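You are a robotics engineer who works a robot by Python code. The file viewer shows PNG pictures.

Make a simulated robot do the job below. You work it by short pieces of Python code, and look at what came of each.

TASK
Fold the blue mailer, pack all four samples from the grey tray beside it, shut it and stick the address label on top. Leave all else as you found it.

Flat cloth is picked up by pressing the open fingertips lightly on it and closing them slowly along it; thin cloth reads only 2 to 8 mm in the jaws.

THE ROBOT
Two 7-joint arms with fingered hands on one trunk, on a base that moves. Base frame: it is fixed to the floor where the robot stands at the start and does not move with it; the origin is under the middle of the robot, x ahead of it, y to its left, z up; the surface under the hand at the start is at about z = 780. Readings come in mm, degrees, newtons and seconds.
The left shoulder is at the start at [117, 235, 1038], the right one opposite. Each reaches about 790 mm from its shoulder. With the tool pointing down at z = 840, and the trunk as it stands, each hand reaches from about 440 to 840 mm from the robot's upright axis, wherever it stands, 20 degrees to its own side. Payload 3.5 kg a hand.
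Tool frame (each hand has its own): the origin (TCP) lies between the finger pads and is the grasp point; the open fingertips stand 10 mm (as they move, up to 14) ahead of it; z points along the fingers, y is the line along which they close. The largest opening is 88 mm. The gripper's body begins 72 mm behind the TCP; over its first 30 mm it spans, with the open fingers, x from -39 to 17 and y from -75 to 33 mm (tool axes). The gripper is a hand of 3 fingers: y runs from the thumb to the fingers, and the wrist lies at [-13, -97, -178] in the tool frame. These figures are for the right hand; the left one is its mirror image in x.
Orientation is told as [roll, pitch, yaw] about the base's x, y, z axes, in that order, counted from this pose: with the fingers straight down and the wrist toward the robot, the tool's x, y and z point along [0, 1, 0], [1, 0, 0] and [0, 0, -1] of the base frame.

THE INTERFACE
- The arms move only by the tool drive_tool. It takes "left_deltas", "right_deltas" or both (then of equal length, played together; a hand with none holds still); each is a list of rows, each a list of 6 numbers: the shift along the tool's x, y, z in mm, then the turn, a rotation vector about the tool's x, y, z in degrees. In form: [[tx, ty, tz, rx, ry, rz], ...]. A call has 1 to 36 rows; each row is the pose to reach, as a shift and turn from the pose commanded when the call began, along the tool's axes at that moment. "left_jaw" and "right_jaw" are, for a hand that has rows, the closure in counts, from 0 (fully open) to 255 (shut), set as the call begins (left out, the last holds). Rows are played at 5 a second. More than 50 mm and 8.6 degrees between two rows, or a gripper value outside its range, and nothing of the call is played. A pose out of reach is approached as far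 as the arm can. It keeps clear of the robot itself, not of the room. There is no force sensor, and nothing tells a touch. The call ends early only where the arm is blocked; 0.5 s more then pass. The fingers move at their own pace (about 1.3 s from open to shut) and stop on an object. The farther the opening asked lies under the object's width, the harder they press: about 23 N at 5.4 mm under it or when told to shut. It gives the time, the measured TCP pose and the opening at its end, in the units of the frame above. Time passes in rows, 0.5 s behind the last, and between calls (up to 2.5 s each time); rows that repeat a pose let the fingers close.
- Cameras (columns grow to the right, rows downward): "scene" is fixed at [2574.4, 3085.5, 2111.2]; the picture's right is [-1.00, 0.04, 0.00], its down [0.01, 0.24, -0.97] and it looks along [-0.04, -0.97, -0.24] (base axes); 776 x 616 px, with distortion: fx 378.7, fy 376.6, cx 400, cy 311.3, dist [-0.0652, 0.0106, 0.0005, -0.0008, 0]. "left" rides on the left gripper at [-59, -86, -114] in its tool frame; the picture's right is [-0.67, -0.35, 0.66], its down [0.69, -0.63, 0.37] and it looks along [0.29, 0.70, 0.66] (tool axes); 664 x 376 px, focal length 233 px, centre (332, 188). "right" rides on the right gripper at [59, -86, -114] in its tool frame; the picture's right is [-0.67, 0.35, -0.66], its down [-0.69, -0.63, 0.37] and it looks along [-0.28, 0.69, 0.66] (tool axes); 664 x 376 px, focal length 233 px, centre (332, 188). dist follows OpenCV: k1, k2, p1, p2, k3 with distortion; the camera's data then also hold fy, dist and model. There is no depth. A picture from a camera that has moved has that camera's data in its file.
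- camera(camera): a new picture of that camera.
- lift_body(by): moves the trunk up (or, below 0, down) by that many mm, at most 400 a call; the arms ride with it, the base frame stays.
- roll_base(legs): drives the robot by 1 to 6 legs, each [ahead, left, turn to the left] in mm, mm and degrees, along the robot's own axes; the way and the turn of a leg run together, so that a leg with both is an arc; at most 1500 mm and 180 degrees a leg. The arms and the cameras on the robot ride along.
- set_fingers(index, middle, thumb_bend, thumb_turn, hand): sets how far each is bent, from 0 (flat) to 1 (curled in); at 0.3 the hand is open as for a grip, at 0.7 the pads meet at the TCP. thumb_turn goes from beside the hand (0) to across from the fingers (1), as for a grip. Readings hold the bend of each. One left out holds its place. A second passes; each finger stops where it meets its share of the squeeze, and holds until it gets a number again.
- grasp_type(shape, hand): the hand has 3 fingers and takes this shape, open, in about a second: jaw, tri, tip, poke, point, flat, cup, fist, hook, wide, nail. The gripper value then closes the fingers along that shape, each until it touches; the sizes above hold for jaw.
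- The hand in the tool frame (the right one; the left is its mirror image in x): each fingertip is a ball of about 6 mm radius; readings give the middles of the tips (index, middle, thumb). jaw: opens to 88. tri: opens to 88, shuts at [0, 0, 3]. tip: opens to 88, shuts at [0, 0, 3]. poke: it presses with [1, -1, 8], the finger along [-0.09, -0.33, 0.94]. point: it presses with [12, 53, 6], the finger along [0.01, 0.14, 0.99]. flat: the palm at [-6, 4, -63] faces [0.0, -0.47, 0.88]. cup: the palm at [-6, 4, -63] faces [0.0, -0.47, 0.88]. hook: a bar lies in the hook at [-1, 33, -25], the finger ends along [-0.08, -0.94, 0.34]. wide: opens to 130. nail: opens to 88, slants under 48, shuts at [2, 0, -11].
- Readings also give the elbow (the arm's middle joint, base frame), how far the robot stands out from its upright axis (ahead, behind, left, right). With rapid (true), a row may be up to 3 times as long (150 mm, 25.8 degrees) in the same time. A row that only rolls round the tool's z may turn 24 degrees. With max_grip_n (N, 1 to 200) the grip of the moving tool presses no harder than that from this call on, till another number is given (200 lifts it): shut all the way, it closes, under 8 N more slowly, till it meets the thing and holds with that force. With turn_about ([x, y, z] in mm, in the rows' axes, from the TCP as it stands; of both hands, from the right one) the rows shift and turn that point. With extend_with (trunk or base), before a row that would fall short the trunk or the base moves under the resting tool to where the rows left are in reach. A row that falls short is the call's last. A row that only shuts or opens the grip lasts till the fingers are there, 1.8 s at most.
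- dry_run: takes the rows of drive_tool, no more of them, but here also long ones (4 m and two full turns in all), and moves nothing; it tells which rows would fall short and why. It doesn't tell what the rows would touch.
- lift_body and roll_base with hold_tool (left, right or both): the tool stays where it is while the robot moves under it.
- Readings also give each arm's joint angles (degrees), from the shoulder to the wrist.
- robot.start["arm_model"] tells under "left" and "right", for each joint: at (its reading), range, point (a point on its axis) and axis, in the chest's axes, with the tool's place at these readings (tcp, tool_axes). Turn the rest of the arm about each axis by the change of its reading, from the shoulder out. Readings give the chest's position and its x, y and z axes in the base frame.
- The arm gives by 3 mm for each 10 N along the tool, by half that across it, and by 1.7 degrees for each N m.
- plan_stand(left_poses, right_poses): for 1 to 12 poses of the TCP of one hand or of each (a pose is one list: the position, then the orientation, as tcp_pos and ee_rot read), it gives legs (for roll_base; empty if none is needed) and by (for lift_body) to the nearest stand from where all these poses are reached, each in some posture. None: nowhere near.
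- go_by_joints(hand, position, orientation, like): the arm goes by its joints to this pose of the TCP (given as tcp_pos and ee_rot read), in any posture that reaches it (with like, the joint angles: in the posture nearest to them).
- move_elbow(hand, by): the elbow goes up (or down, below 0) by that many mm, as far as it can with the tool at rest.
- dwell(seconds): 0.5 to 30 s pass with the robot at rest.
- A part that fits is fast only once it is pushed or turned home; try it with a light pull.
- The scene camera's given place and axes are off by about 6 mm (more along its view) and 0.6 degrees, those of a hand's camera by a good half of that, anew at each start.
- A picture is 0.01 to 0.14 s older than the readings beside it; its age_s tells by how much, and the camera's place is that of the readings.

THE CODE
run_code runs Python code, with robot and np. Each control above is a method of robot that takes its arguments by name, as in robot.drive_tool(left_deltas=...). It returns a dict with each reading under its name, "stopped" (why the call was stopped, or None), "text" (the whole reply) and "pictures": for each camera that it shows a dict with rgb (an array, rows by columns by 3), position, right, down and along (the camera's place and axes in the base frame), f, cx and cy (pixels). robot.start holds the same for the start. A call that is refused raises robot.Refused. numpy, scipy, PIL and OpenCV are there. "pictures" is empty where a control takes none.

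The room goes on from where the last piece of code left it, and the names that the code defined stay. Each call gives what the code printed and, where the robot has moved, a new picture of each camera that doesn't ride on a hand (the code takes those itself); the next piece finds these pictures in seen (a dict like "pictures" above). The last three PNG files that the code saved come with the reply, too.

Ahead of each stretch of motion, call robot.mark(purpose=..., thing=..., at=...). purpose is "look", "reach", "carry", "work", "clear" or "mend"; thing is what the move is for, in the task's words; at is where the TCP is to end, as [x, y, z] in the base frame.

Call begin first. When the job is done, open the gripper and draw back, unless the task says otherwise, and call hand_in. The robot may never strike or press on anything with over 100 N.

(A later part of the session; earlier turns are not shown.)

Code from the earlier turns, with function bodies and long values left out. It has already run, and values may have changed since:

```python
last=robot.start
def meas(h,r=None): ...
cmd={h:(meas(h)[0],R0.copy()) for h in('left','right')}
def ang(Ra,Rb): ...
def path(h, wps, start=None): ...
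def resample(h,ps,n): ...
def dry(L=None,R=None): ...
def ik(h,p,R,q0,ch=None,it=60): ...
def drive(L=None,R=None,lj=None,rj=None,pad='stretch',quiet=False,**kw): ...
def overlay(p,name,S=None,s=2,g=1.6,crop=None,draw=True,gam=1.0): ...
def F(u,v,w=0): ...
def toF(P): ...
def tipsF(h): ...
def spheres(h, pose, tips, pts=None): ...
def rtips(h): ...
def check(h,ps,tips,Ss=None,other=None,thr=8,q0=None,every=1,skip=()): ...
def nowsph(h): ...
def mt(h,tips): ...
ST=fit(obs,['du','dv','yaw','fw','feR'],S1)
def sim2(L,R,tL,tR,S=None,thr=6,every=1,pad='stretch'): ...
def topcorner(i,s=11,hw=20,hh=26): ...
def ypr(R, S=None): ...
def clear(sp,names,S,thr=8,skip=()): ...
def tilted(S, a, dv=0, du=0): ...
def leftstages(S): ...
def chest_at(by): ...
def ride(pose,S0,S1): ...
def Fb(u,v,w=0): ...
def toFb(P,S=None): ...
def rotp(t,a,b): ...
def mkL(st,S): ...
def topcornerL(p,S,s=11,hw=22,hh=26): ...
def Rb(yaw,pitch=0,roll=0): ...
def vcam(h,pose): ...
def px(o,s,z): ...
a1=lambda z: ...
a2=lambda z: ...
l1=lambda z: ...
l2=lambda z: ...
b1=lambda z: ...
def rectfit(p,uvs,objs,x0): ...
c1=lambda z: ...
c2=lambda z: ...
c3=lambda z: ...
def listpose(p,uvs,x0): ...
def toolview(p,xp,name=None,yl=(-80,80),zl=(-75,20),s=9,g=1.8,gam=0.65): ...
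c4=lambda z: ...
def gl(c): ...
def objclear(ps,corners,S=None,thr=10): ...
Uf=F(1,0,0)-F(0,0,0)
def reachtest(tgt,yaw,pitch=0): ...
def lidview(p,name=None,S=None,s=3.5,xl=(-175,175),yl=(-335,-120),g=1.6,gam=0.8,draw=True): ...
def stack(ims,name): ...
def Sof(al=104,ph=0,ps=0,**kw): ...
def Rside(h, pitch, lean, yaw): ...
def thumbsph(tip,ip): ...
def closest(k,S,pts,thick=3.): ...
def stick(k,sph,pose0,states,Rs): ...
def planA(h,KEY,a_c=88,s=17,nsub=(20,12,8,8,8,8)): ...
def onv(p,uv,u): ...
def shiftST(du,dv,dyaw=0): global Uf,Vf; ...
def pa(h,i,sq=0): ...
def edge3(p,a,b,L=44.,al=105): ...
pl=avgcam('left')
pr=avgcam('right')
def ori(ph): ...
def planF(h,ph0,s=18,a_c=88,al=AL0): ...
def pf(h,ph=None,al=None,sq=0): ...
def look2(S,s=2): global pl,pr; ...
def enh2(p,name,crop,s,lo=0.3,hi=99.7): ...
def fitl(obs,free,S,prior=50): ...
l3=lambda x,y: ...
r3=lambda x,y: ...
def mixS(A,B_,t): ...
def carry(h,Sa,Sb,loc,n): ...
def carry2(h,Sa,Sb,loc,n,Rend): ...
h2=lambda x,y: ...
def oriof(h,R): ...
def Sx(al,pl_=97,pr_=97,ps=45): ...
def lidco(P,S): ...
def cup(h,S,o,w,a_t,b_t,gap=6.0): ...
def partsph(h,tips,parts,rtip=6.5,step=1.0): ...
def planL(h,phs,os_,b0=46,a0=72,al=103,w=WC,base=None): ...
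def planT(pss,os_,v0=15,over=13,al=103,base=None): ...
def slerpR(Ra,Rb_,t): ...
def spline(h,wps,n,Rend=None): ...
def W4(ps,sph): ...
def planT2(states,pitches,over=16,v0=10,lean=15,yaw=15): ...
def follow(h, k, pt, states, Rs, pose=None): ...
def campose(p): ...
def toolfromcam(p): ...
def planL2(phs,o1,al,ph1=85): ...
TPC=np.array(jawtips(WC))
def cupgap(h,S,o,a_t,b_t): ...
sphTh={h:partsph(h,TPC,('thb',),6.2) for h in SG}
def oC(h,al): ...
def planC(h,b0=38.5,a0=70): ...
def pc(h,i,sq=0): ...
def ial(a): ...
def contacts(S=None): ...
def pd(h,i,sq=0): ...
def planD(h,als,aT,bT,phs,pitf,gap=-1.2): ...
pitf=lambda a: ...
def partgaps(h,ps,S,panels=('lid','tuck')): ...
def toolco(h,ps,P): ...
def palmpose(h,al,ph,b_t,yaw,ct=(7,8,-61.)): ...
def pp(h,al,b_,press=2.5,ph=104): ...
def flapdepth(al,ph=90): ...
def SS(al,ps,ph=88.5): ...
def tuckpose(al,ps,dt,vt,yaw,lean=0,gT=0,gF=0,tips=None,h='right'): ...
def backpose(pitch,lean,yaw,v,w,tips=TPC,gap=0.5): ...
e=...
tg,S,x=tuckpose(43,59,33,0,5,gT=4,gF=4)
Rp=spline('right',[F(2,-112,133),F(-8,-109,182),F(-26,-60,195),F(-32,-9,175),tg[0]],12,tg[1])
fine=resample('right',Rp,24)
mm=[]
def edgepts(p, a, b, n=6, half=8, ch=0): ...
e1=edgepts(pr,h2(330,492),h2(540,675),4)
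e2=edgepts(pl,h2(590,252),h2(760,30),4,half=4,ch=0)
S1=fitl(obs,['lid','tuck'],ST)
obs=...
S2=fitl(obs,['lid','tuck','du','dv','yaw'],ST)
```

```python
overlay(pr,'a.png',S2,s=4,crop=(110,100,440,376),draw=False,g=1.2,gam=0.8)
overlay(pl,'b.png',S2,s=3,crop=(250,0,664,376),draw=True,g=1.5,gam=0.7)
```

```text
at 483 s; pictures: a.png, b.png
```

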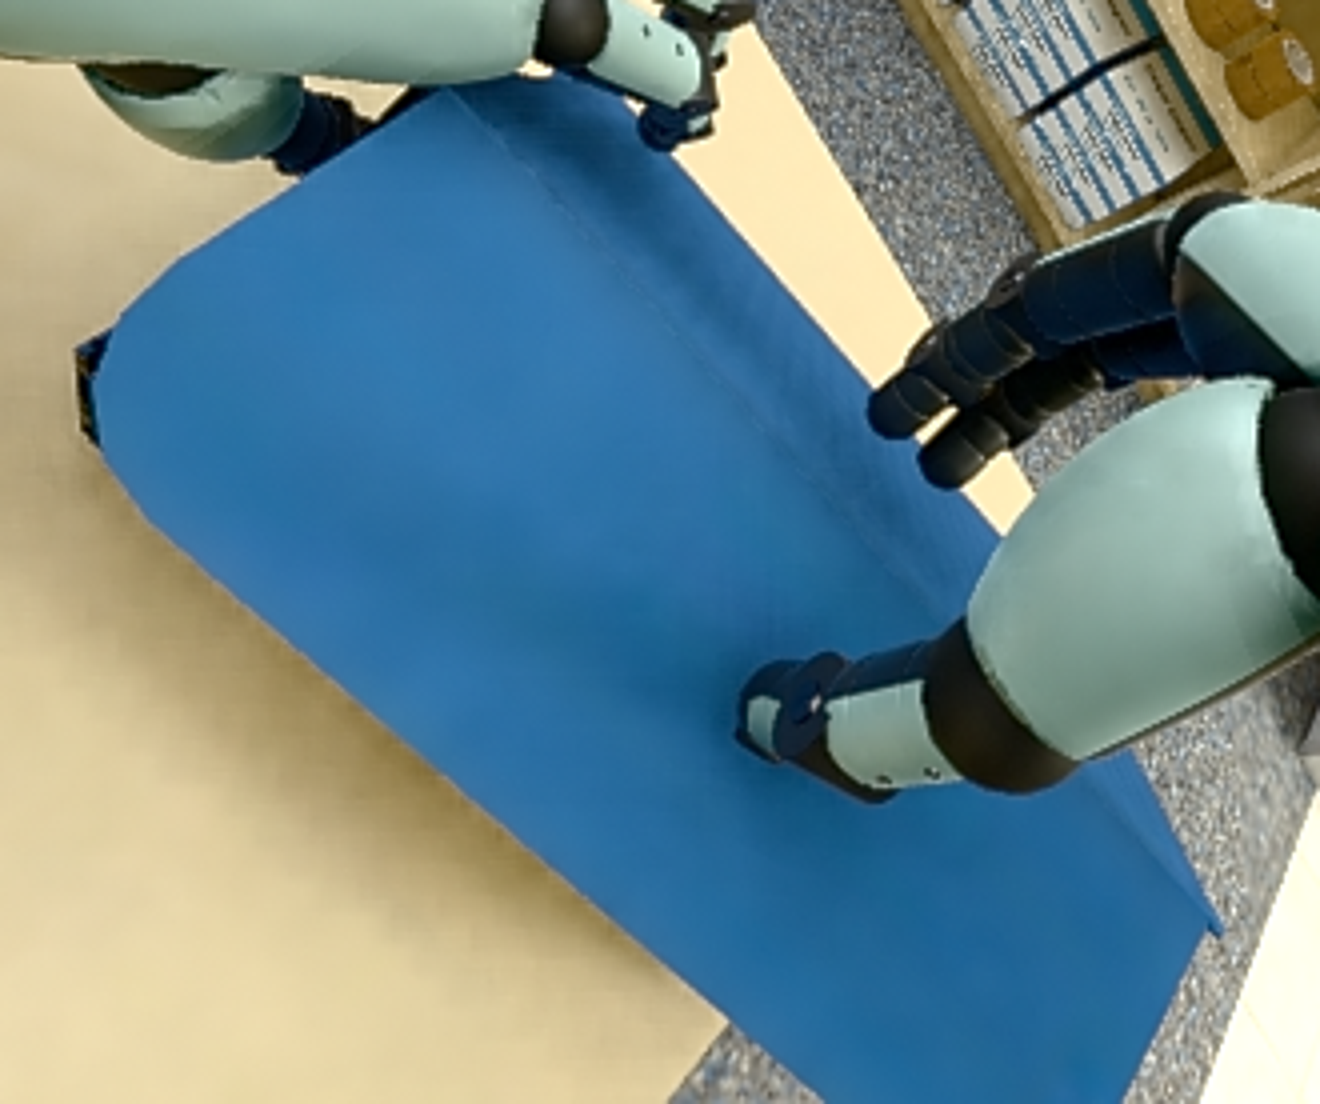

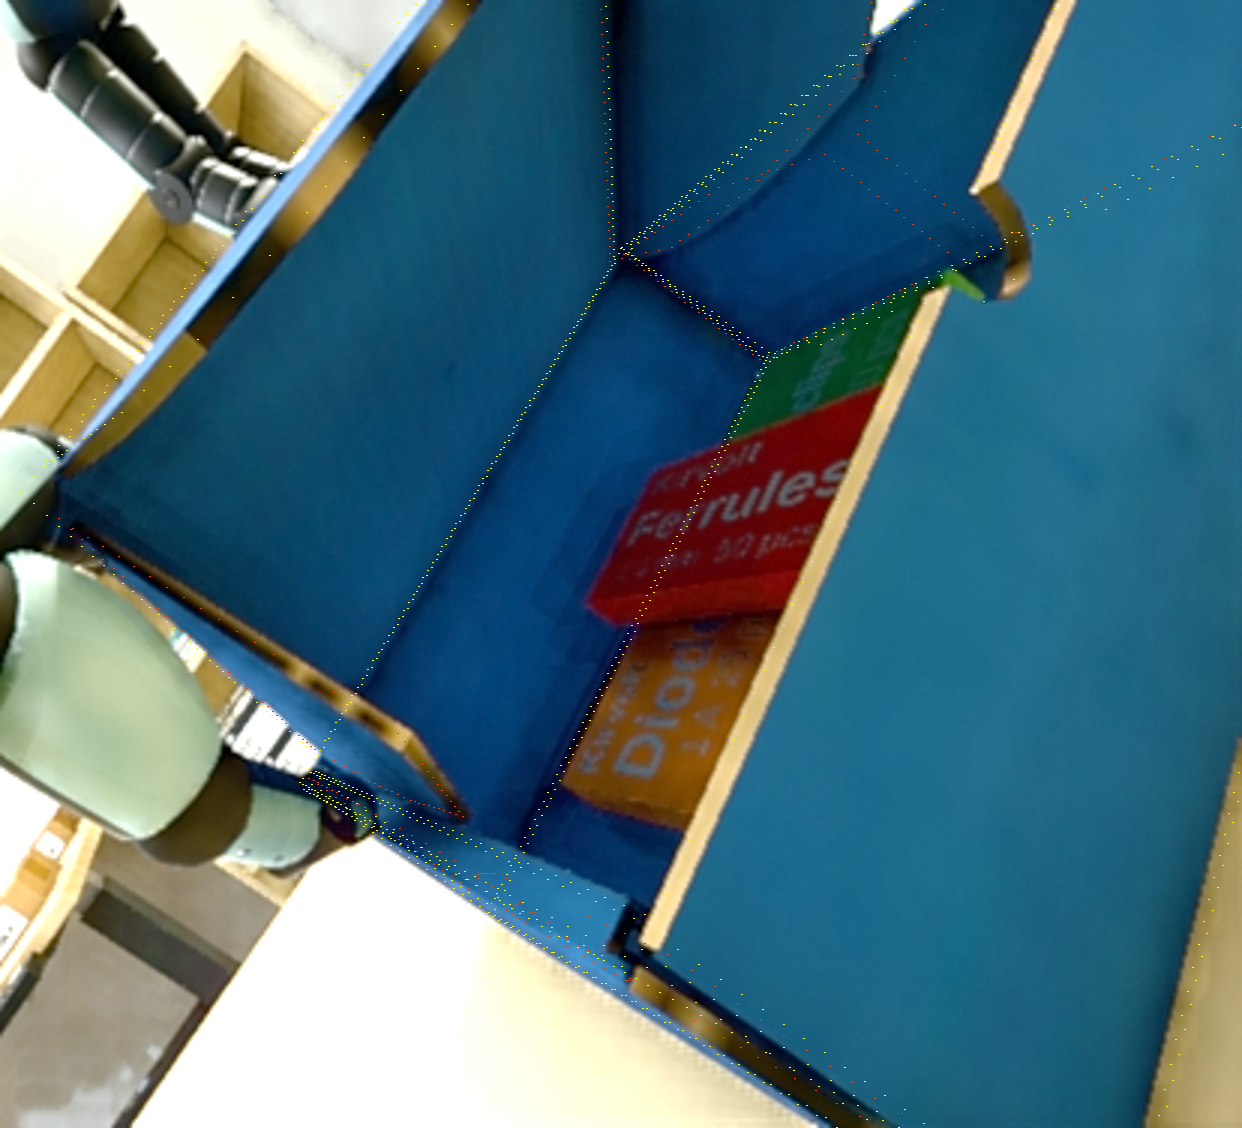

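```python
ca=lambda x,y:(110+x/4-.5,100+y/4-.5); cb=lambda x,y:(250+x/3-.5,y/3-.5)
oR=[(pr,ca(1222,935),'lid',(264,-101.5,-2.5)),(pr,ca(1205,932),'tuck',(264,-96,-2.5)),(pr,ca(445,88),'tuck',(264,96,-2.5))]
oR+=[(pr,ca(*e),'tuck',(324.5,78,-2.5),(324.5,-78,-2.5)) for e in ((150,520),(820,1100))]
oR+=[(pr,ca(182,260),'tuck',(264,96,-2.5),(306,95,-2.5)),(pr,ca(1120,1100),'tuck',(264,-96,-2.5),(306,-95,-2.5)),(pr,ca(1130,752),'lid',(264,-101.5,-2.5),(135,-101.5,-2.5))]
oR+=[(pr,ca(*e),'lid',(135,101.5,-2.5),(135,-101.5,-2.5)) for e in ((680,165),(998,535))]
oL=[(pl,cb(972,190),'fw',(-134,-11,0.5)),(pl,cb(925,290),'fw',(-134,11,0.5)),(pl,cb(642,947),'fw',(-134,109,0.5)),(pl,cb(622,258),'bw',(135,-103,0.5))]
oL+=[(pl,cb(*e),'fw',(-66,109,-2.5),(-66,-109,-2.5)) for e in ((1240,745),(1145,1125))]
oL+=[(pl,cb(*e),'tuck',(324.5,78,-2.5),(324.5,-78,-2.5)) for e in ((190,335),(440,0))]
fr=['lid','tuck','du','dv','yaw']
SR=fitl(oR,fr,ST); SL=fitl(oL,fr+['fw'],ST); SB=fitl(oR+oL,fr+['fw'],ST)
for S in (SR,SL,SB):
    ps=toolfromcam(pr); print([lidco(ps[0]+ps[1]@t,S).round(1).tolist() for t in TPC[:2]],closest('tuck',S,W4(ps,sphTh['right']))[:3])
print(toF(toolfromcam(pr)[0]),toF(cmd['right'][0]),toF(toolfromcam(pl)[0]),toF(cmd['left'][0]))
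```

```text
{'lid': 46.5, 'tuck': 56.0, 'du': -71.7, 'dv': -150.4, 'yaw': 11.5} res [-0.   0.4  0.1 -1.5  0.1 -0.   0.3 -0.9  0.3  0.   0.3 -0.3 -0.4]
{'lid': 47.5, 'tuck': 59.2, 'du': -68.8, 'dv': -149.8, 'yaw': 11.9, 'fw': 87.8} res [ 0.8 -2.2  0.6 -0.  -2.9 -0.4 -3.3  0.9  0.  -0.6  1.5 -1.8]
{'lid': 47.7, 'tuck': 58.8, 'du': -69.4, 'dv': -150.2, 'yaw': 11.5, 'fw': 88.2} res [-1.9 -0.4 -1.8 -2.1  0.1  1.7  2.1  0.5  3.5 -5.   0.3  1.3  0.9  1.5
 -2.4  0.9  0.1 -4.3 -0.4 -2.1 -0.3 -1.7 -1.   2.1 -1.1]
[[103.6, 11.1, 14.0], [101.9, -2.9, 14.8]] (np.float64(-1.2542108751372067), 31, array([290.62589695,   0.39486488,  -2.5       ]))
[[105.4, 11.1, 13.9], [103.8, -2.9, 14.5]] (np.float64(2.685255116763618), 31, array([290.97073437,   0.75045054,  -2.5       ]))
[[104.9, 11.3, 14.6], [103.2, -2.6, 15.3]] (np.float64(2.505520413950163), 31, array([290.05748131,   0.603117  ,  -2.5       ]))
[-34.2   4.6 156.3] [-33.9   2.6 157.4] [ 9.4 99.1 97.7] [  8.1 100.3 102.2]
at 483 s; pictures: none, as the robot has not moved
```

```python
ST.update(lid=47,tuck=58,du=-70.2,dv=-150.2,yaw=11.6,fw=88); shiftST(0,0)
print(toF(cmd['left'][0]),toF(cmd['right'][0]))
r1,S_,x=tuckpose(42.5,65,33,0,5,gF=-0.5); print(x,toF(r1[0]))
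bp=backpose(25,6,87,22,55,gap=2.0); print(toF(bp[0]),[toF(bp[0]+bp[1]@t).round().tolist() for t in mt('left',TPC)],round(ang(cmd['left'][1],bp[1]),1))
Lp=spline('left',[F(20,116,122),F(55,116,128),F(92,88,95),F(97,56,58),bp[0]],14,bp[1])
print([round(float(np.linalg.norm(a[0]-b[0]))) for a,b in zip([cmd['left']]+Lp,Lp)])
Sx=SS(43,64)
oth=spheres('right',r1,TPC,ik('right',*r1,np.array(last['right_joint angles'],float))[2])
check('left',resample('left',Lp,28),TPC,Ss=Sx,other=oth,thr=12)
dry(L=Lp)
```

```text
[ 14.5  99.4 102.2] [-26.8   1.4 157.4]
[-5.59012268e+00 -4.93262129e-21] [-33.2   2.6 149.1]
[80.7 49.  44.7] [[78.0, 22.0, 55.0], [92.0, 22.0, 53.0], [78.0, 75.0, 30.0]] 59.0
[20, 16, 18, 17, 15, 15, 15, 15, 14, 12, 10, 9, 9, 9]
0 [73, 50, -47, 123, 36, -73, 74]  ez 903 {'thb-lid': 11.9, 'idx-lid': 10.4, 'palm-lid': 6.9, 'palm-tuck': 9.4, 'thb-dfL': 10.2, 'palm-dfL': 11.4} (59.2, 'idx', 'idx')
1 [74, 53, -47, 123, 39, -69, 72]  ez 915 {} (63.9, 'idx', 'idx')
2 [75, 55, -47, 121, 42, -65, 68]  ez 925 {} (67.3, 'idx', 'idx')
3 [76, 57, -47, 120, 45, -60, 65]  ez 935 {} (71.3, 'idx', 'idx')
4 [78, 58, -48, 117, 48, -56, 60]  ez 942 {} (73.6, 'idx', 'idx')
5 [79, 58, -49, 114, 51, -51, 55]  ez 950 {} (76.8, 'idx', 'idx')
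6 [81, 58, -50, 110, 54, -47, 50]  ez 955 {} (78.7, 'idx', 'idx')
7 [83, 58, -52, 107, 58, -43, 45]  ez 962 {} (81.3, 'idx', 'idx')
8 [84, 58, -54, 104, 62, -40, 39]  ez 966 {} (82.4, 'idx', 'idx')
9 [86, 58, -56, 101, 67, -36, 33]  ez 972 {} (83.9, 'idx', 'idx')
10 [87, 57, -59, 98, 73, -33, 27]  ez 976 {} (84.2, 'idx', 'idx')
11 [89, 57, -61, 95, 79, -31, 19]  ez 979 {} (83.7, 'palm', 'idx')
12 [90, 56, -62, 92, 86, -30, 11]  ez 980 {} (82.7, 'palm', 'idx')
13 [90, 54, -62, 89, 94, -30, 3]  ez 978 {'thb-bw': 11.6, 'thb-owL': 11.0} (82.3, 'palm', 'idx')
14 [90, 52, -62, 86, 101, -31, -5]  ez 973 {'thb-bw': 10.4, 'thb-lid': 11.7, 'thb-beL': 11.5, 'thb-owL': 9.7} (81.8, 'palm', 'idx')
15 [89, 50, -60, 83, 107, -34, -11]  ez 966 {'thb-bw': 9.9, 'thb-lid': 11.5, 'thb-beL': 11.0, 'thb-owL': 9.2, 'thb-tsL': 11.5} (81.8, 'palm', 'idx')
16 [88, 48, -58, 80, 112, -37, -16]  ez 959 {'thb-bw': 8.0, 'thb-lid': 11.4, 'thb-beL': 9.2, 'thb-owL': 6.9, 'thb-tsL': 10.2, 'thb-iwL': 11.9, 'thb-dfL': 11.9} (81.7, 'palm', 'idx')
17 [88, 46, -57, 76, 116, -40, -21]  ez 953 {'thb-bw': 8.2, 'thb-lid': 10.2, 'thb-beL': 8.8, 'thb-owL': 7.4, 'thb-tsL': 11.2, 'thb-iwL': 11.7, 'thb-dfL': 11.2} (82.1, 'palm', 'idx')
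18 [88, 44, -55, 73, 119, -43, -24]  ez 948 {'thb-bw': 9.4, 'thb-lid': 10.2, 'thb-beL': 9.7, 'thb-owL': 9.0, 'thb-dfL': 11.6} (82.3, 'palm', 'idx')
19 [87, 42, -54, 70, 123, -46, -28]  ez 944 {'thb-bw': 11.1, 'thb-lid': 11.2, 'thb-beL': 11.9, 'thb-owL': 11.5} (82.7, 'palm', 'idx')
20 [87, 40, -53, 67, 125, -50, -30]  ez 941 {'thb-bw': 11.5, 'thb-lid': 11.5} (82.5, 'palm', 'idx')
21 [88, 39, -52, 65, 128, -53, -33]  ez 938 {} (82.5, 'palm', 'idx')
22 [88, 37, -52, 62, 130, -56, -34]  ez 937 {'thb-bw': 11.2, 'thb-lid': 11.2} (81.8, 'palm', 'idx')
23 [88, 36, -51, 60, 133, -59, -36]  ez 935 {'thb-bw': 10.4, 'thb-lid': 10.4} (81.2, 'palm', 'idx')
24 [88, 35, -51, 58, 135, -62, -37]  ez 935 {'thb-bw': 8.5, 'thb-lid': 8.7, 'thb-dfL': 10.2} (80.0, 'palm', 'idx')
25 [88, 34, -50, 56, 137, -65, -38]  ez 934 {'thb-bw': 6.4, 'thb-lid': 6.4, 'thb-beL': 11.7, 'thb-tsL': 11.6, 'thb-iwL': 11.6, 'thb-dfL': 8.2} (79.0, 'palm', 'idx')
26 [89, 33, -50, 53, 139, -68, -39]  ez 934 {'thb-bw': 3.8, 'idx-bw': 8.9, 'thb-lid': 3.8, 'idx-lid': 9.2, 'thb-beL': 10.3, 'thb-owL': 11.0, 'thb-tsL': 10.0, 'thb-iwL': 10.0, 'thb-dfL': 6.4} (77.8, 'palm', 'idx')
27 [89, 32, -50, 51, 141, -71, -40]  ez 934 {'thb-bw': 1.5, 'idx-bw': 4.5, 'thb-lid': 1.5, 'idx-lid': 5.0, 'thb-beL': 9.2, 'thb-owL': 10.3, 'thb-tsL': 8.7, 'thb-iwL': 8.7, 'thb-dfL': 5.0} (76.9, 'palm', 'idx')
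every row is in reach
left fingertips at the last pose, as now bent (base frame): [[671.0, -47.0, 835.0], [685.0, -45.0, 833.0], [667.0, 7.0, 810.0]]
at 483 s; pictures: scene
```

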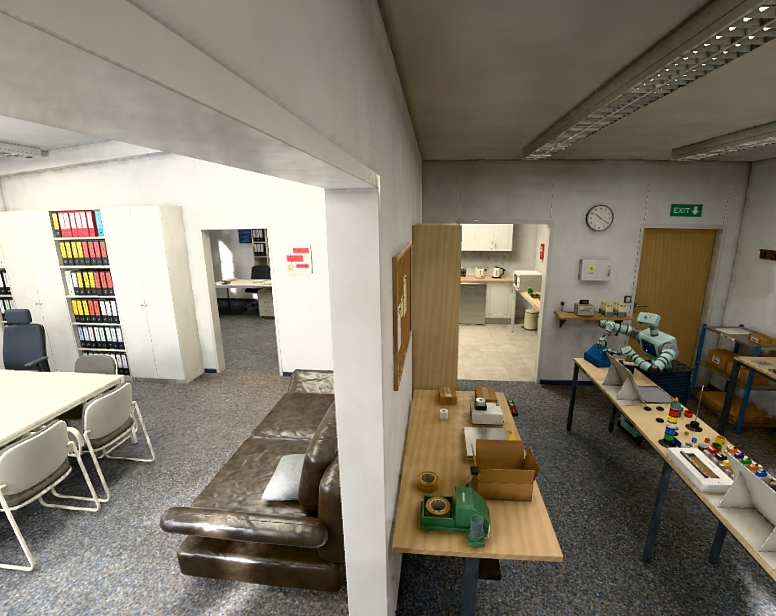

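```python
robot.mark(purpose='reach',thing='mailer tuck flap',at=r1[0].round().tolist())
drive(R=path('right',[(r1[0],r1[1],6)]))
ST.update(lid=47.5,tuck=65); shiftST(0,0)
look2(ST); print(rtips('right').round(1),rtips('left').round(1))
ps=toolfromcam(pr); print([lidco(ps[0]+ps[1]@t,ST).round(1).tolist() for t in TPC[:2]],closest('tuck',ST,W4(ps,sphTh['right']))[:3])
```

```text
{"right joints allow a turn about the tool's z of": [80.0, -110.0]}
t 483.9
right B [-104.1 -154.9  149.9] err(B) [-0.8 -0.5  0.8] aerr [ 0.  -0.3 -0. ] w 46.1 tips [[-77.5, -141.6, 143.3], [-74.2, -154.7, 142.9], [-132.3, -162.8, 150.0]] q [112.0, 57.0, -66.0, 110.0, 108.0, -104.0, 102.0] elb [396.0, -368.0, 1080.0]
[ -0.3 -30.2   2.5] [  0.5 -29.2   2.6]
[-3.0, 113.4, 80.1] [-63.4, 0.2, 150.0]
[[  5.2  29.7   3.9]
 [ -8.4  29.2   4.3]
 [  0.5 -29.2   2.6]] [[  3.5  28.4   2.8]
 [ -9.   28.4   2.6]
 [ -0.3 -30.2   2.5]]
[[103.7, 9.7, 5.5], [102.1, -4.3, 6.2]] (np.float64(-0.23558597817840532), 31, array([296.90452061,  -0.49100389,  -2.5       ]))
at 484 s; pictures: scene, l.png, r.png
```

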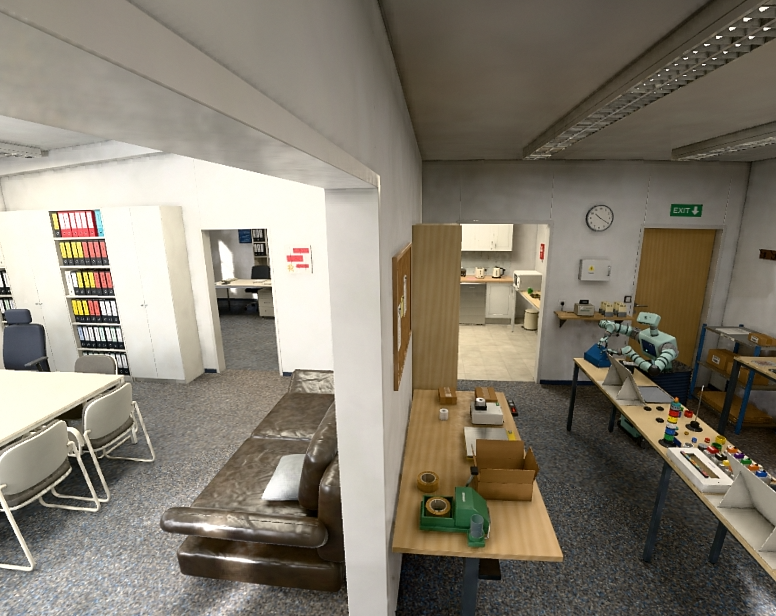

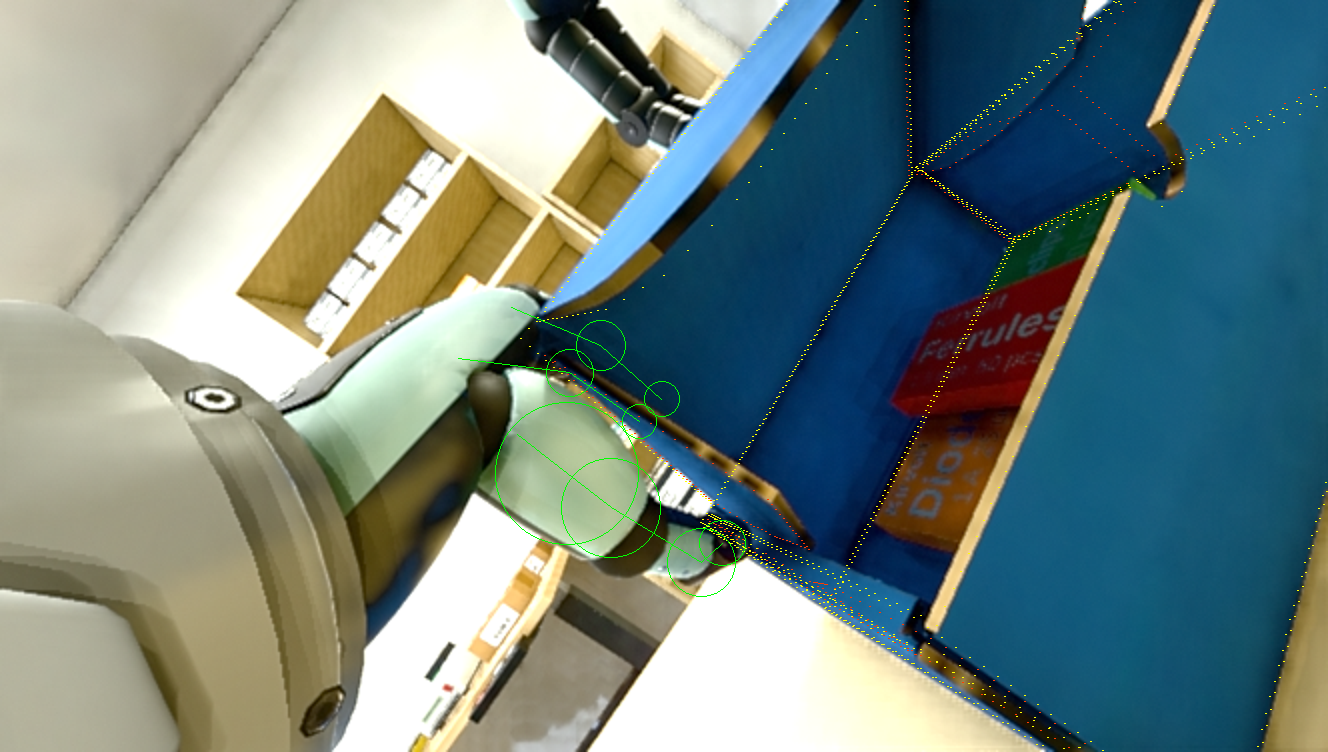

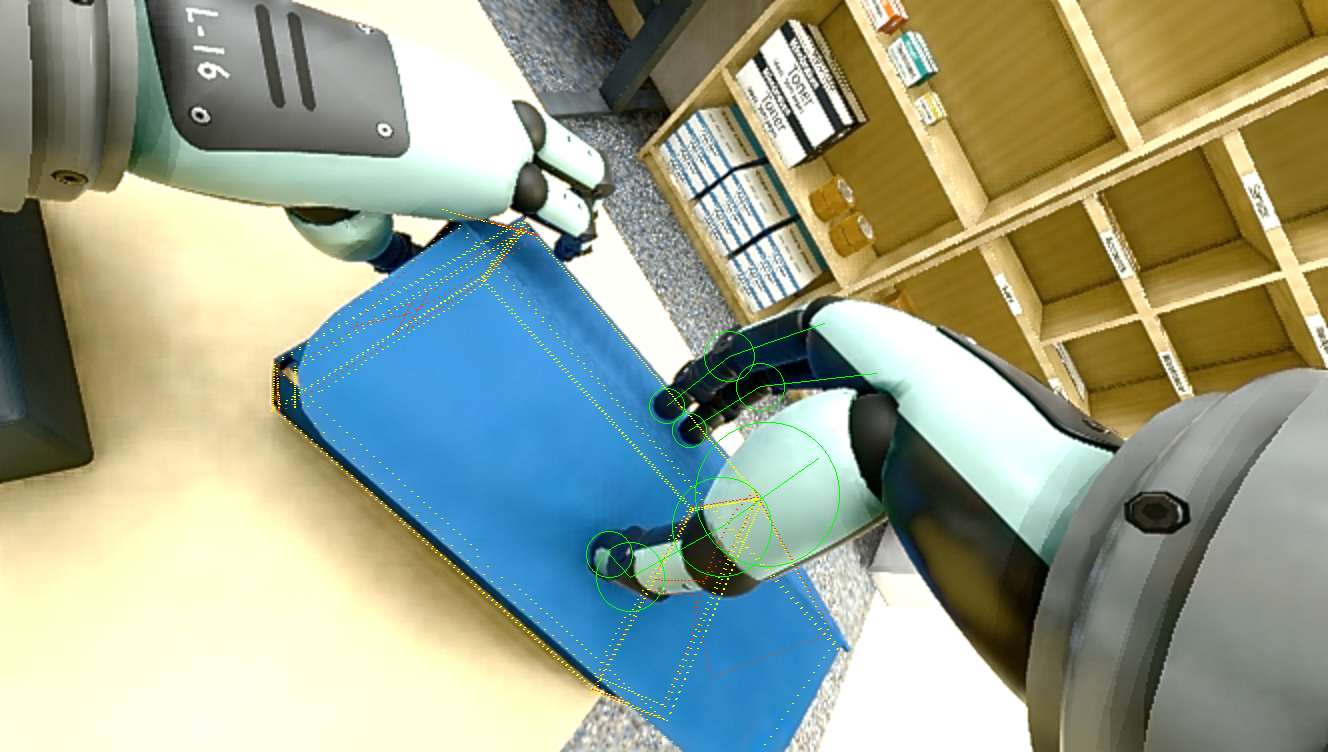

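```python
bp=backpose(25,10,89,22,55,gap=3.0); print(toF(bp[0]),[toF(bp[0]+bp[1]@t).round().tolist() for t in mt('left',TPC)])
Lp=spline('left',[F(20,116,122),F(56,118,129),F(97,92,98),F(103,57,60),bp[0]],14,bp[1])
q=np.array(last['left_joint angles'],float); mm=[]
for ps in resample('left',Lp,28):
    q,e,pts=ik('left',*ps,q); sp,n=spheres('left',ps,TPC,pts); c=clear(sp,n,ST,30); k=min(c,key=c.get); mm.append((k,c[k]))
print(mm,q.round(),e)
if min(m[1] for m in mm[:-3])>6 and e<1:
    robot.mark(purpose='reach',thing='mailer back wall',at=bp[0].round().tolist())
    drive(L=Lp); look2(ST); print(rtips('right').round(1),rtips('left').round(1),tipsF('left'))
```

```text
[80.5 48.9 44.5] [[78.0, 22.0, 55.0], [91.0, 22.0, 52.0], [78.0, 75.0, 30.0]]
Traceback (most recent call last):
  File "code367", line 5, in <module>
    q,e,pts=ik('left',*ps,q); sp,n=spheres('left',ps,TPC,pts); c=clear(sp,n,ST,30); k=min(c,key=c.get); mm.append((k,c[k]))
                                                                                      ~~~^^^^^^^^^^^^^
ValueError: min() iterable argument is empty
at 484 s; pictures: none, as the robot has not moved
```

```python
def minclear(h,ps_list,tips,S=None,q0=None,skip=()):
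    q=np.array(q0 if q0 is not None else last[h+'_joint angles'],float); mm=[]; emax=0
    for i,ps in enumerate(ps_list):
        q,e,pts=ik(h,*ps,q); emax=max(emax,e); S_=(S[i] if isinstance(S,list) else S) or ST
        sp,n=spheres(h,ps,tips(i) if callable(tips) else tips,pts); c=clear(sp,n,S_,30,skip) or {'-':30}; k=min(c,key=c.get); mm.append((k,c[k]))
    return mm,q,emax
mm,q,e=minclear('left',resample('left',Lp,28),TPC); print(mm,q.round(),e)
if min(m[1] for m in mm[:-3])>6 and e<1:
    robot.mark(purpose='reach',thing='mailer back wall',at=bp[0].round().tolist())
    drive(L=Lp); look2(ST); print(rtips('right').round(1),rtips('left').round(1),tipsF('left'))
```

```text
[('palm-lid', 8.4), ('idx-lid', 17.4), ('thb-dfL', 22.1), ('thb-dfL', 26.2), ('thb-lid', 27.0), ('thb-lid', 28.8), ('thb-lid', 29.3), ('-', 30), ('thb-lid', 29.7), ('thb-lid', 29.1), ('thb-owL', 25.3), ('thb-owL', 20.9), ('thb-owL', 17.1), ('thb-owL', 15.5), ('thb-owL', 15.1), ('thb-owL', 14.0), ('thb-owL', 13.2), ('thb-owL', 14.6), ('thb-owL', 16.2), ('thb-bw', 18.0), ('thb-bw', 17.8), ('thb-bw', 17.5), ('thb-bw', 15.7), ('thb-bw', 13.8), ('thb-bw', 11.2), ('thb-bw', 8.5), ('thb-bw', 5.8), ('thb-bw', 3.0)] [ 91.  28. -48.  43. 145. -79. -39.] 0.03428047092947305
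{"left joints allow a turn about the tool's z of": [10.0, -160.0]}
t 487.9
left B [  0.4 -87.   43.5] err(B) [ 1.5 -0.9 -1. ] aerr [0.2 0.1 0.1] w 45.7 tips [[4.6, -113.7, 53.3], [16.6, -110.9, 51.3], [-7.7, -61.8, 28.7]] q [90.0, 29.0, -48.0, 45.0, 144.0, -79.0, -38.0] elb [425.0, 267.0, 940.0]
[ -0.3 -30.2   2.5] [ -0.3 -29.6   2. ]
[79.0, 74.0, 28.7] [-64.0, -0.3, 150.4]
[[  5.2  29.7   3.9]
 [ -8.9  28.7   2.9]
 [ -0.3 -29.6   2. ]] [[  3.5  28.4   2.8]
 [ -9.   28.4   2.6]
 [ -0.3 -30.2   2.5]] [[80.6, 20.7, 53.3], [93.0, 21.1, 51.3], [79.0, 74.0, 28.7]]
at 488 s; pictures: scene, l.png, r.png
```

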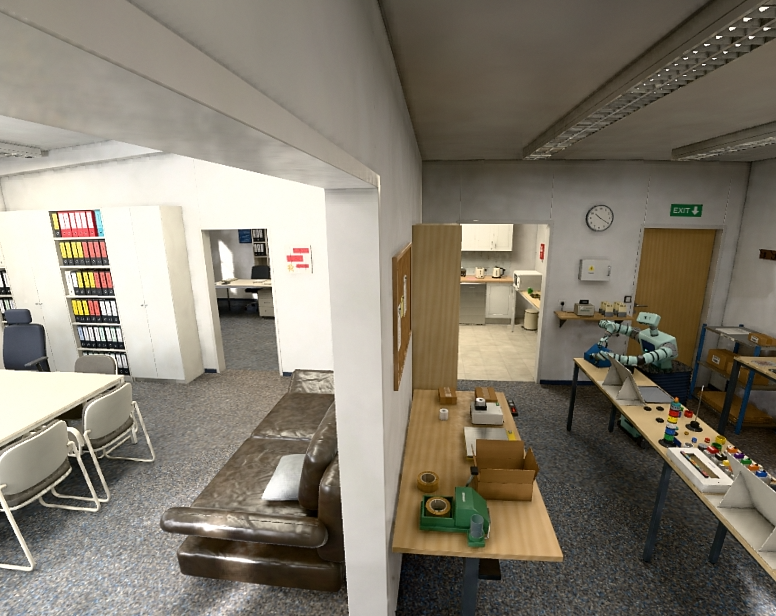

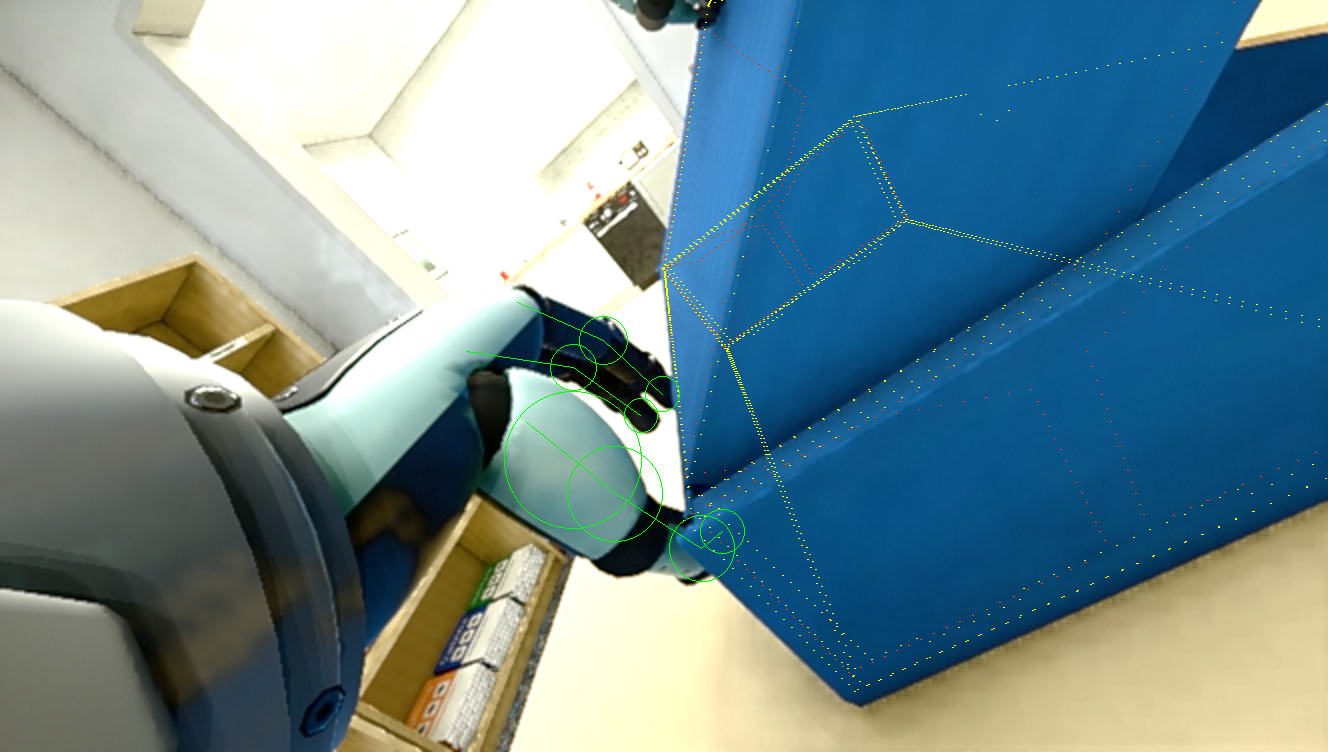

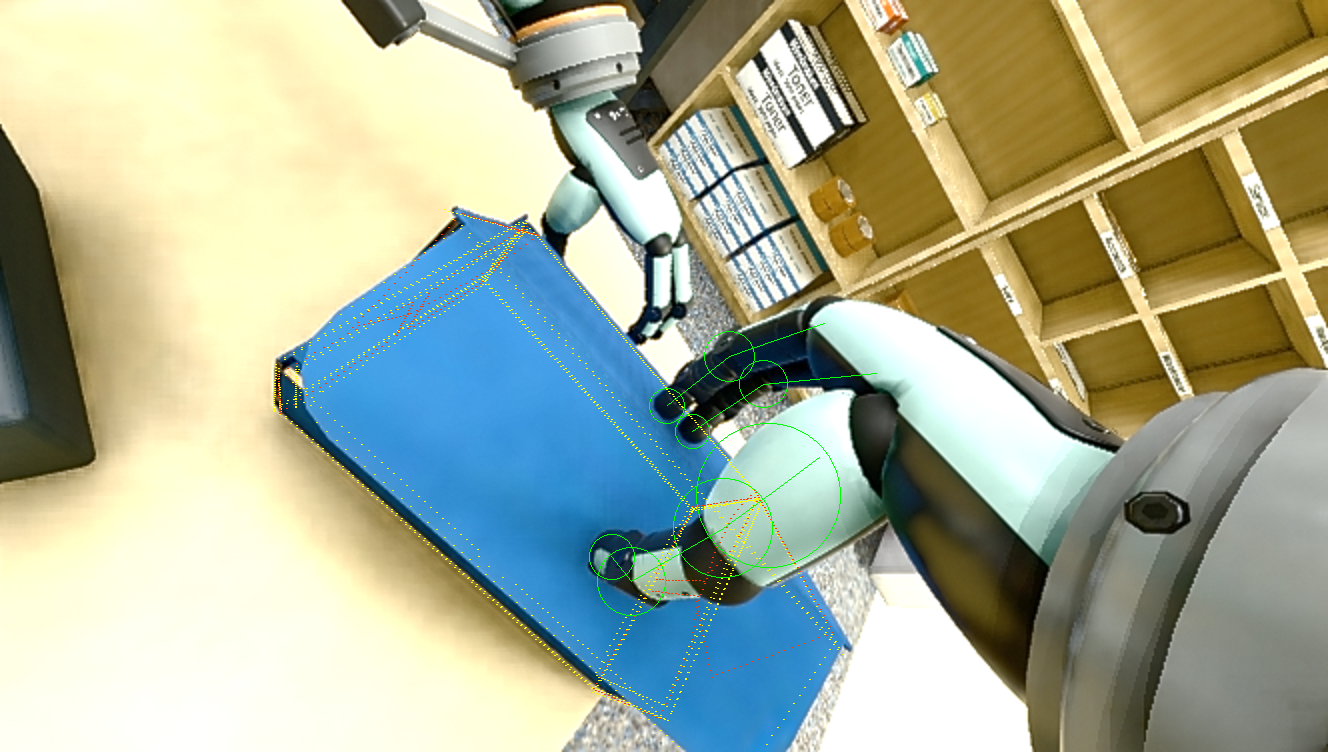

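```python
seq=[(41.6,70,33.3),(40.5,76,34),(39.3,82,34.5),(38,88,35),(36.6,94,35.3),(35.1,99.5,35.7),(33.5,104,36),(33,106,36)]
Rp=[tuckpose(a,p,d,0,5,gF=-0.5)[0] for a,p,d in seq]
Lp=[(cmd['left'][0]-4*Uf*k,cmd['left'][1]) for k in (0.6,1)]
print([round(ang(a[1],b[1]),1) for a,b in zip([cmd['right']]+Rp,Rp)])
sim2(Lp,Rp,TPC,TPC,S=lambda i:SS(*seq[i][:2]),thr=2,every=3,pad='hold')
robot.mark(purpose='work',thing='mailer tuck flap',at=Rp[-1][0].round().tolist())
drive(L=Lp,R=Rp,pad='hold')
ST.update(lid=57,tuck=104); shiftST(0,0)
look2(ST); print(rtips('right').round(1),rtips('left').round(1),tipsF('left'),tipsF('right'))
```

```text
[np.float64(3.4), np.float64(4.3), np.float64(3.9), np.float64(3.6), np.float64(3.0), np.float64(2.6), np.float64(2.1), np.float64(0.4)]
0 L {'thb-bw': 0.6, 'idx-bw': 1.7}  R {'idx-lid': -0.0, 'mid-lid': 0.7, 'thb-tuck': 0.5}  (80.1, 'palm', 'idx')
3 L {'thb-bw': -1.0, 'idx-bw': 0.1, 'thb-lid': 0.6, 'idx-lid': 1.6}  R {'idx-lid': -0.0, 'mid-lid': 0.7, 'thb-tuck': 0.5}  (80.0, 'palm', 'idx')
6 L {'thb-bw': -1.0, 'idx-bw': 0.1, 'thb-lid': 0.6, 'idx-lid': 1.6}  R {'idx-lid': -0.0, 'mid-lid': 0.7, 'thb-tuck': 0.5}  (77.1, 'idx', 'idx')
7 L {'thb-bw': -1.0, 'idx-bw': 0.1, 'thb-lid': 0.6, 'idx-lid': 1.6}  R {'idx-lid': -0.0, 'mid-lid': 0.7, 'thb-tuck': 0.5}  (76.1, 'idx', 'idx')
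{"left joints allow a turn about the tool's z of": [10.0, -160.0], "right joints allow a turn about the tool's z of": [40.0, -170.0]}
t 490.0
left B [ -4.8 -87.2  42.2] err(B) [ 0.2 -0.3 -2.3] aerr [ 0.2 -0.1  0.1] w 47.6 tips [[-0.6, -113.9, 52.0], [11.4, -111.1, 50.1], [-13.3, -62.8, 26.8]] q [90.0, 30.0, -48.0, 48.0, 143.0, -78.0, -37.0] elb [426.0, 272.0, 936.0]
right B [-104.9 -154.6  118. ] err(B) [-1.9 -0.1  0.8] aerr [-0.   0.   0.2] w 47.4 tips [[-78.2, -141.1, 123.4], [-74.7, -155.5, 122.6], [-131.8, -163.2, 106.2]] q [102.0, 60.0, -68.0, 129.0, 74.0, -102.0, 117.0] elb [390.0, -393.0, 1036.0]
[  0.2 -29.9   3.4] [ -0.5 -30.5   2.6]
[73.3, 74.2, 26.8] [-63.0, -0.4, 106.2]
[[  5.2  29.7   3.9]
 [ -9.6  28.7   4.4]
 [ -0.5 -30.5   2.6]] [[  3.5  28.4   2.8]
 [ -9.   28.4   2.6]
 [  0.2 -29.9   3.4]] [[75.4, 21.6, 52.0], [87.8, 21.9, 50.1], [73.3, 74.2, 26.8]] [[-6.0, 10.5, 123.4], [-5.5, -4.3, 122.6], [-63.0, -0.4, 106.2]]
at 490 s; pictures: scene, l.png, r.png
```

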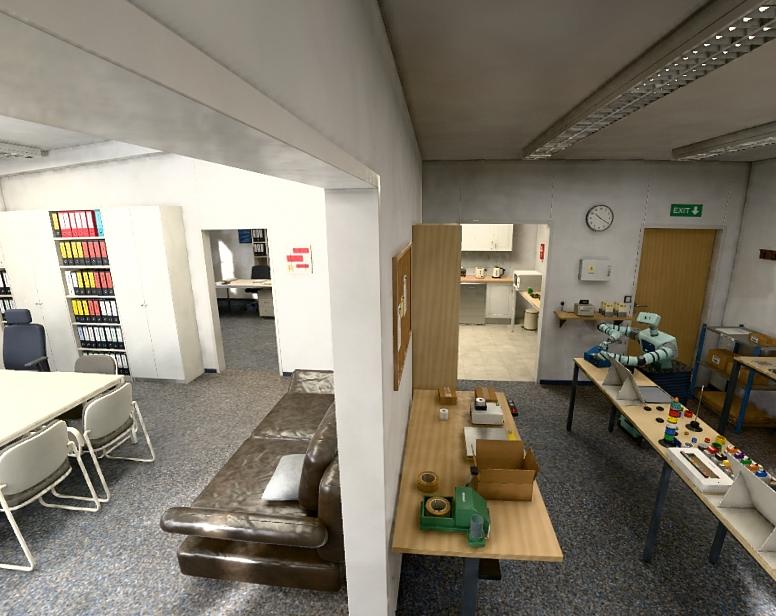

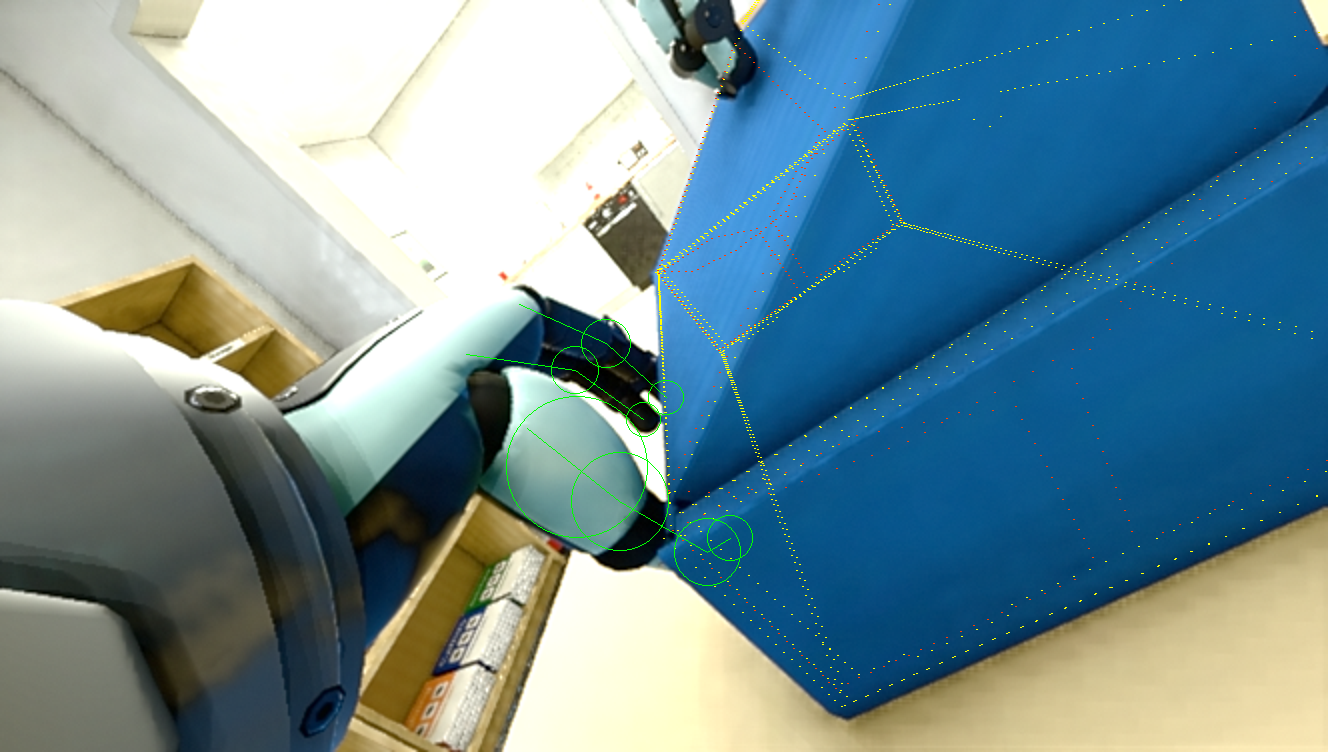

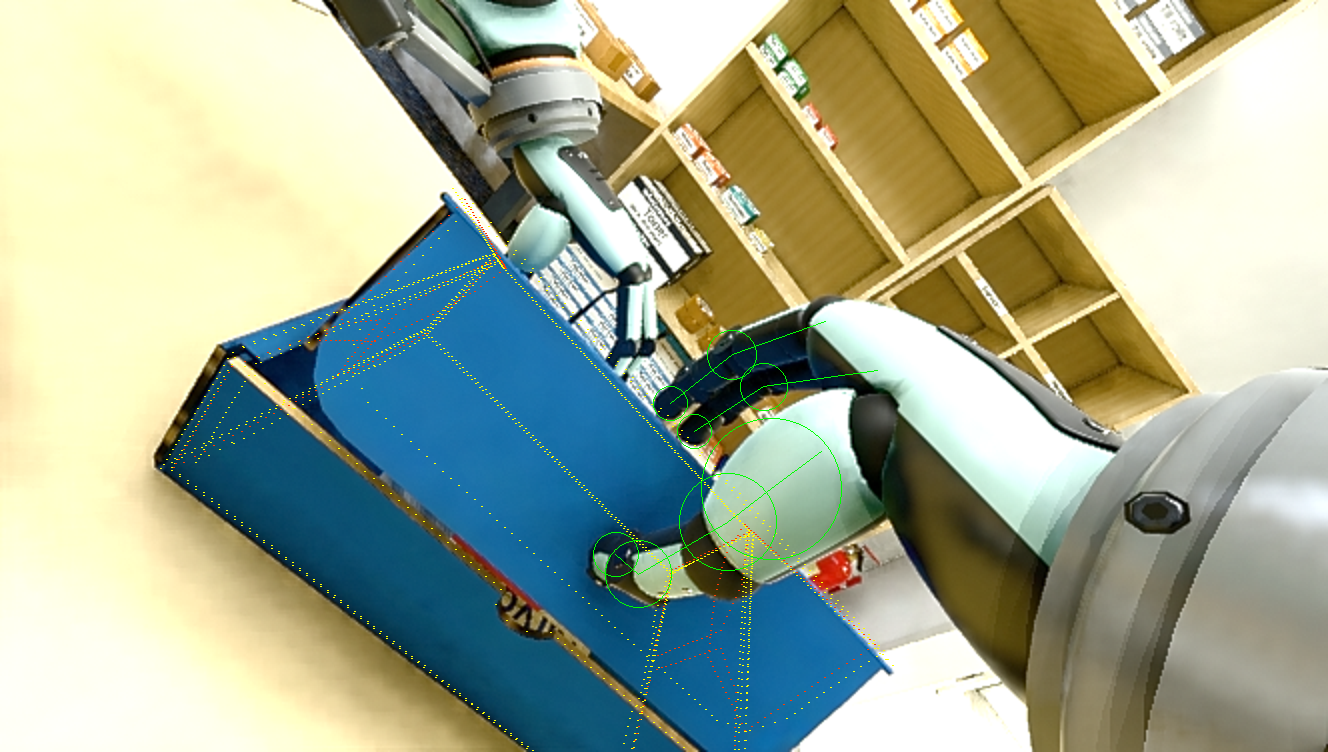

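```python
overlay(pr,'a.png',ST,s=3.5,crop=(70,85,450,376),draw=False,g=1.4,gam=0.75)
```

```text
at 490 s; pictures: a.png
```

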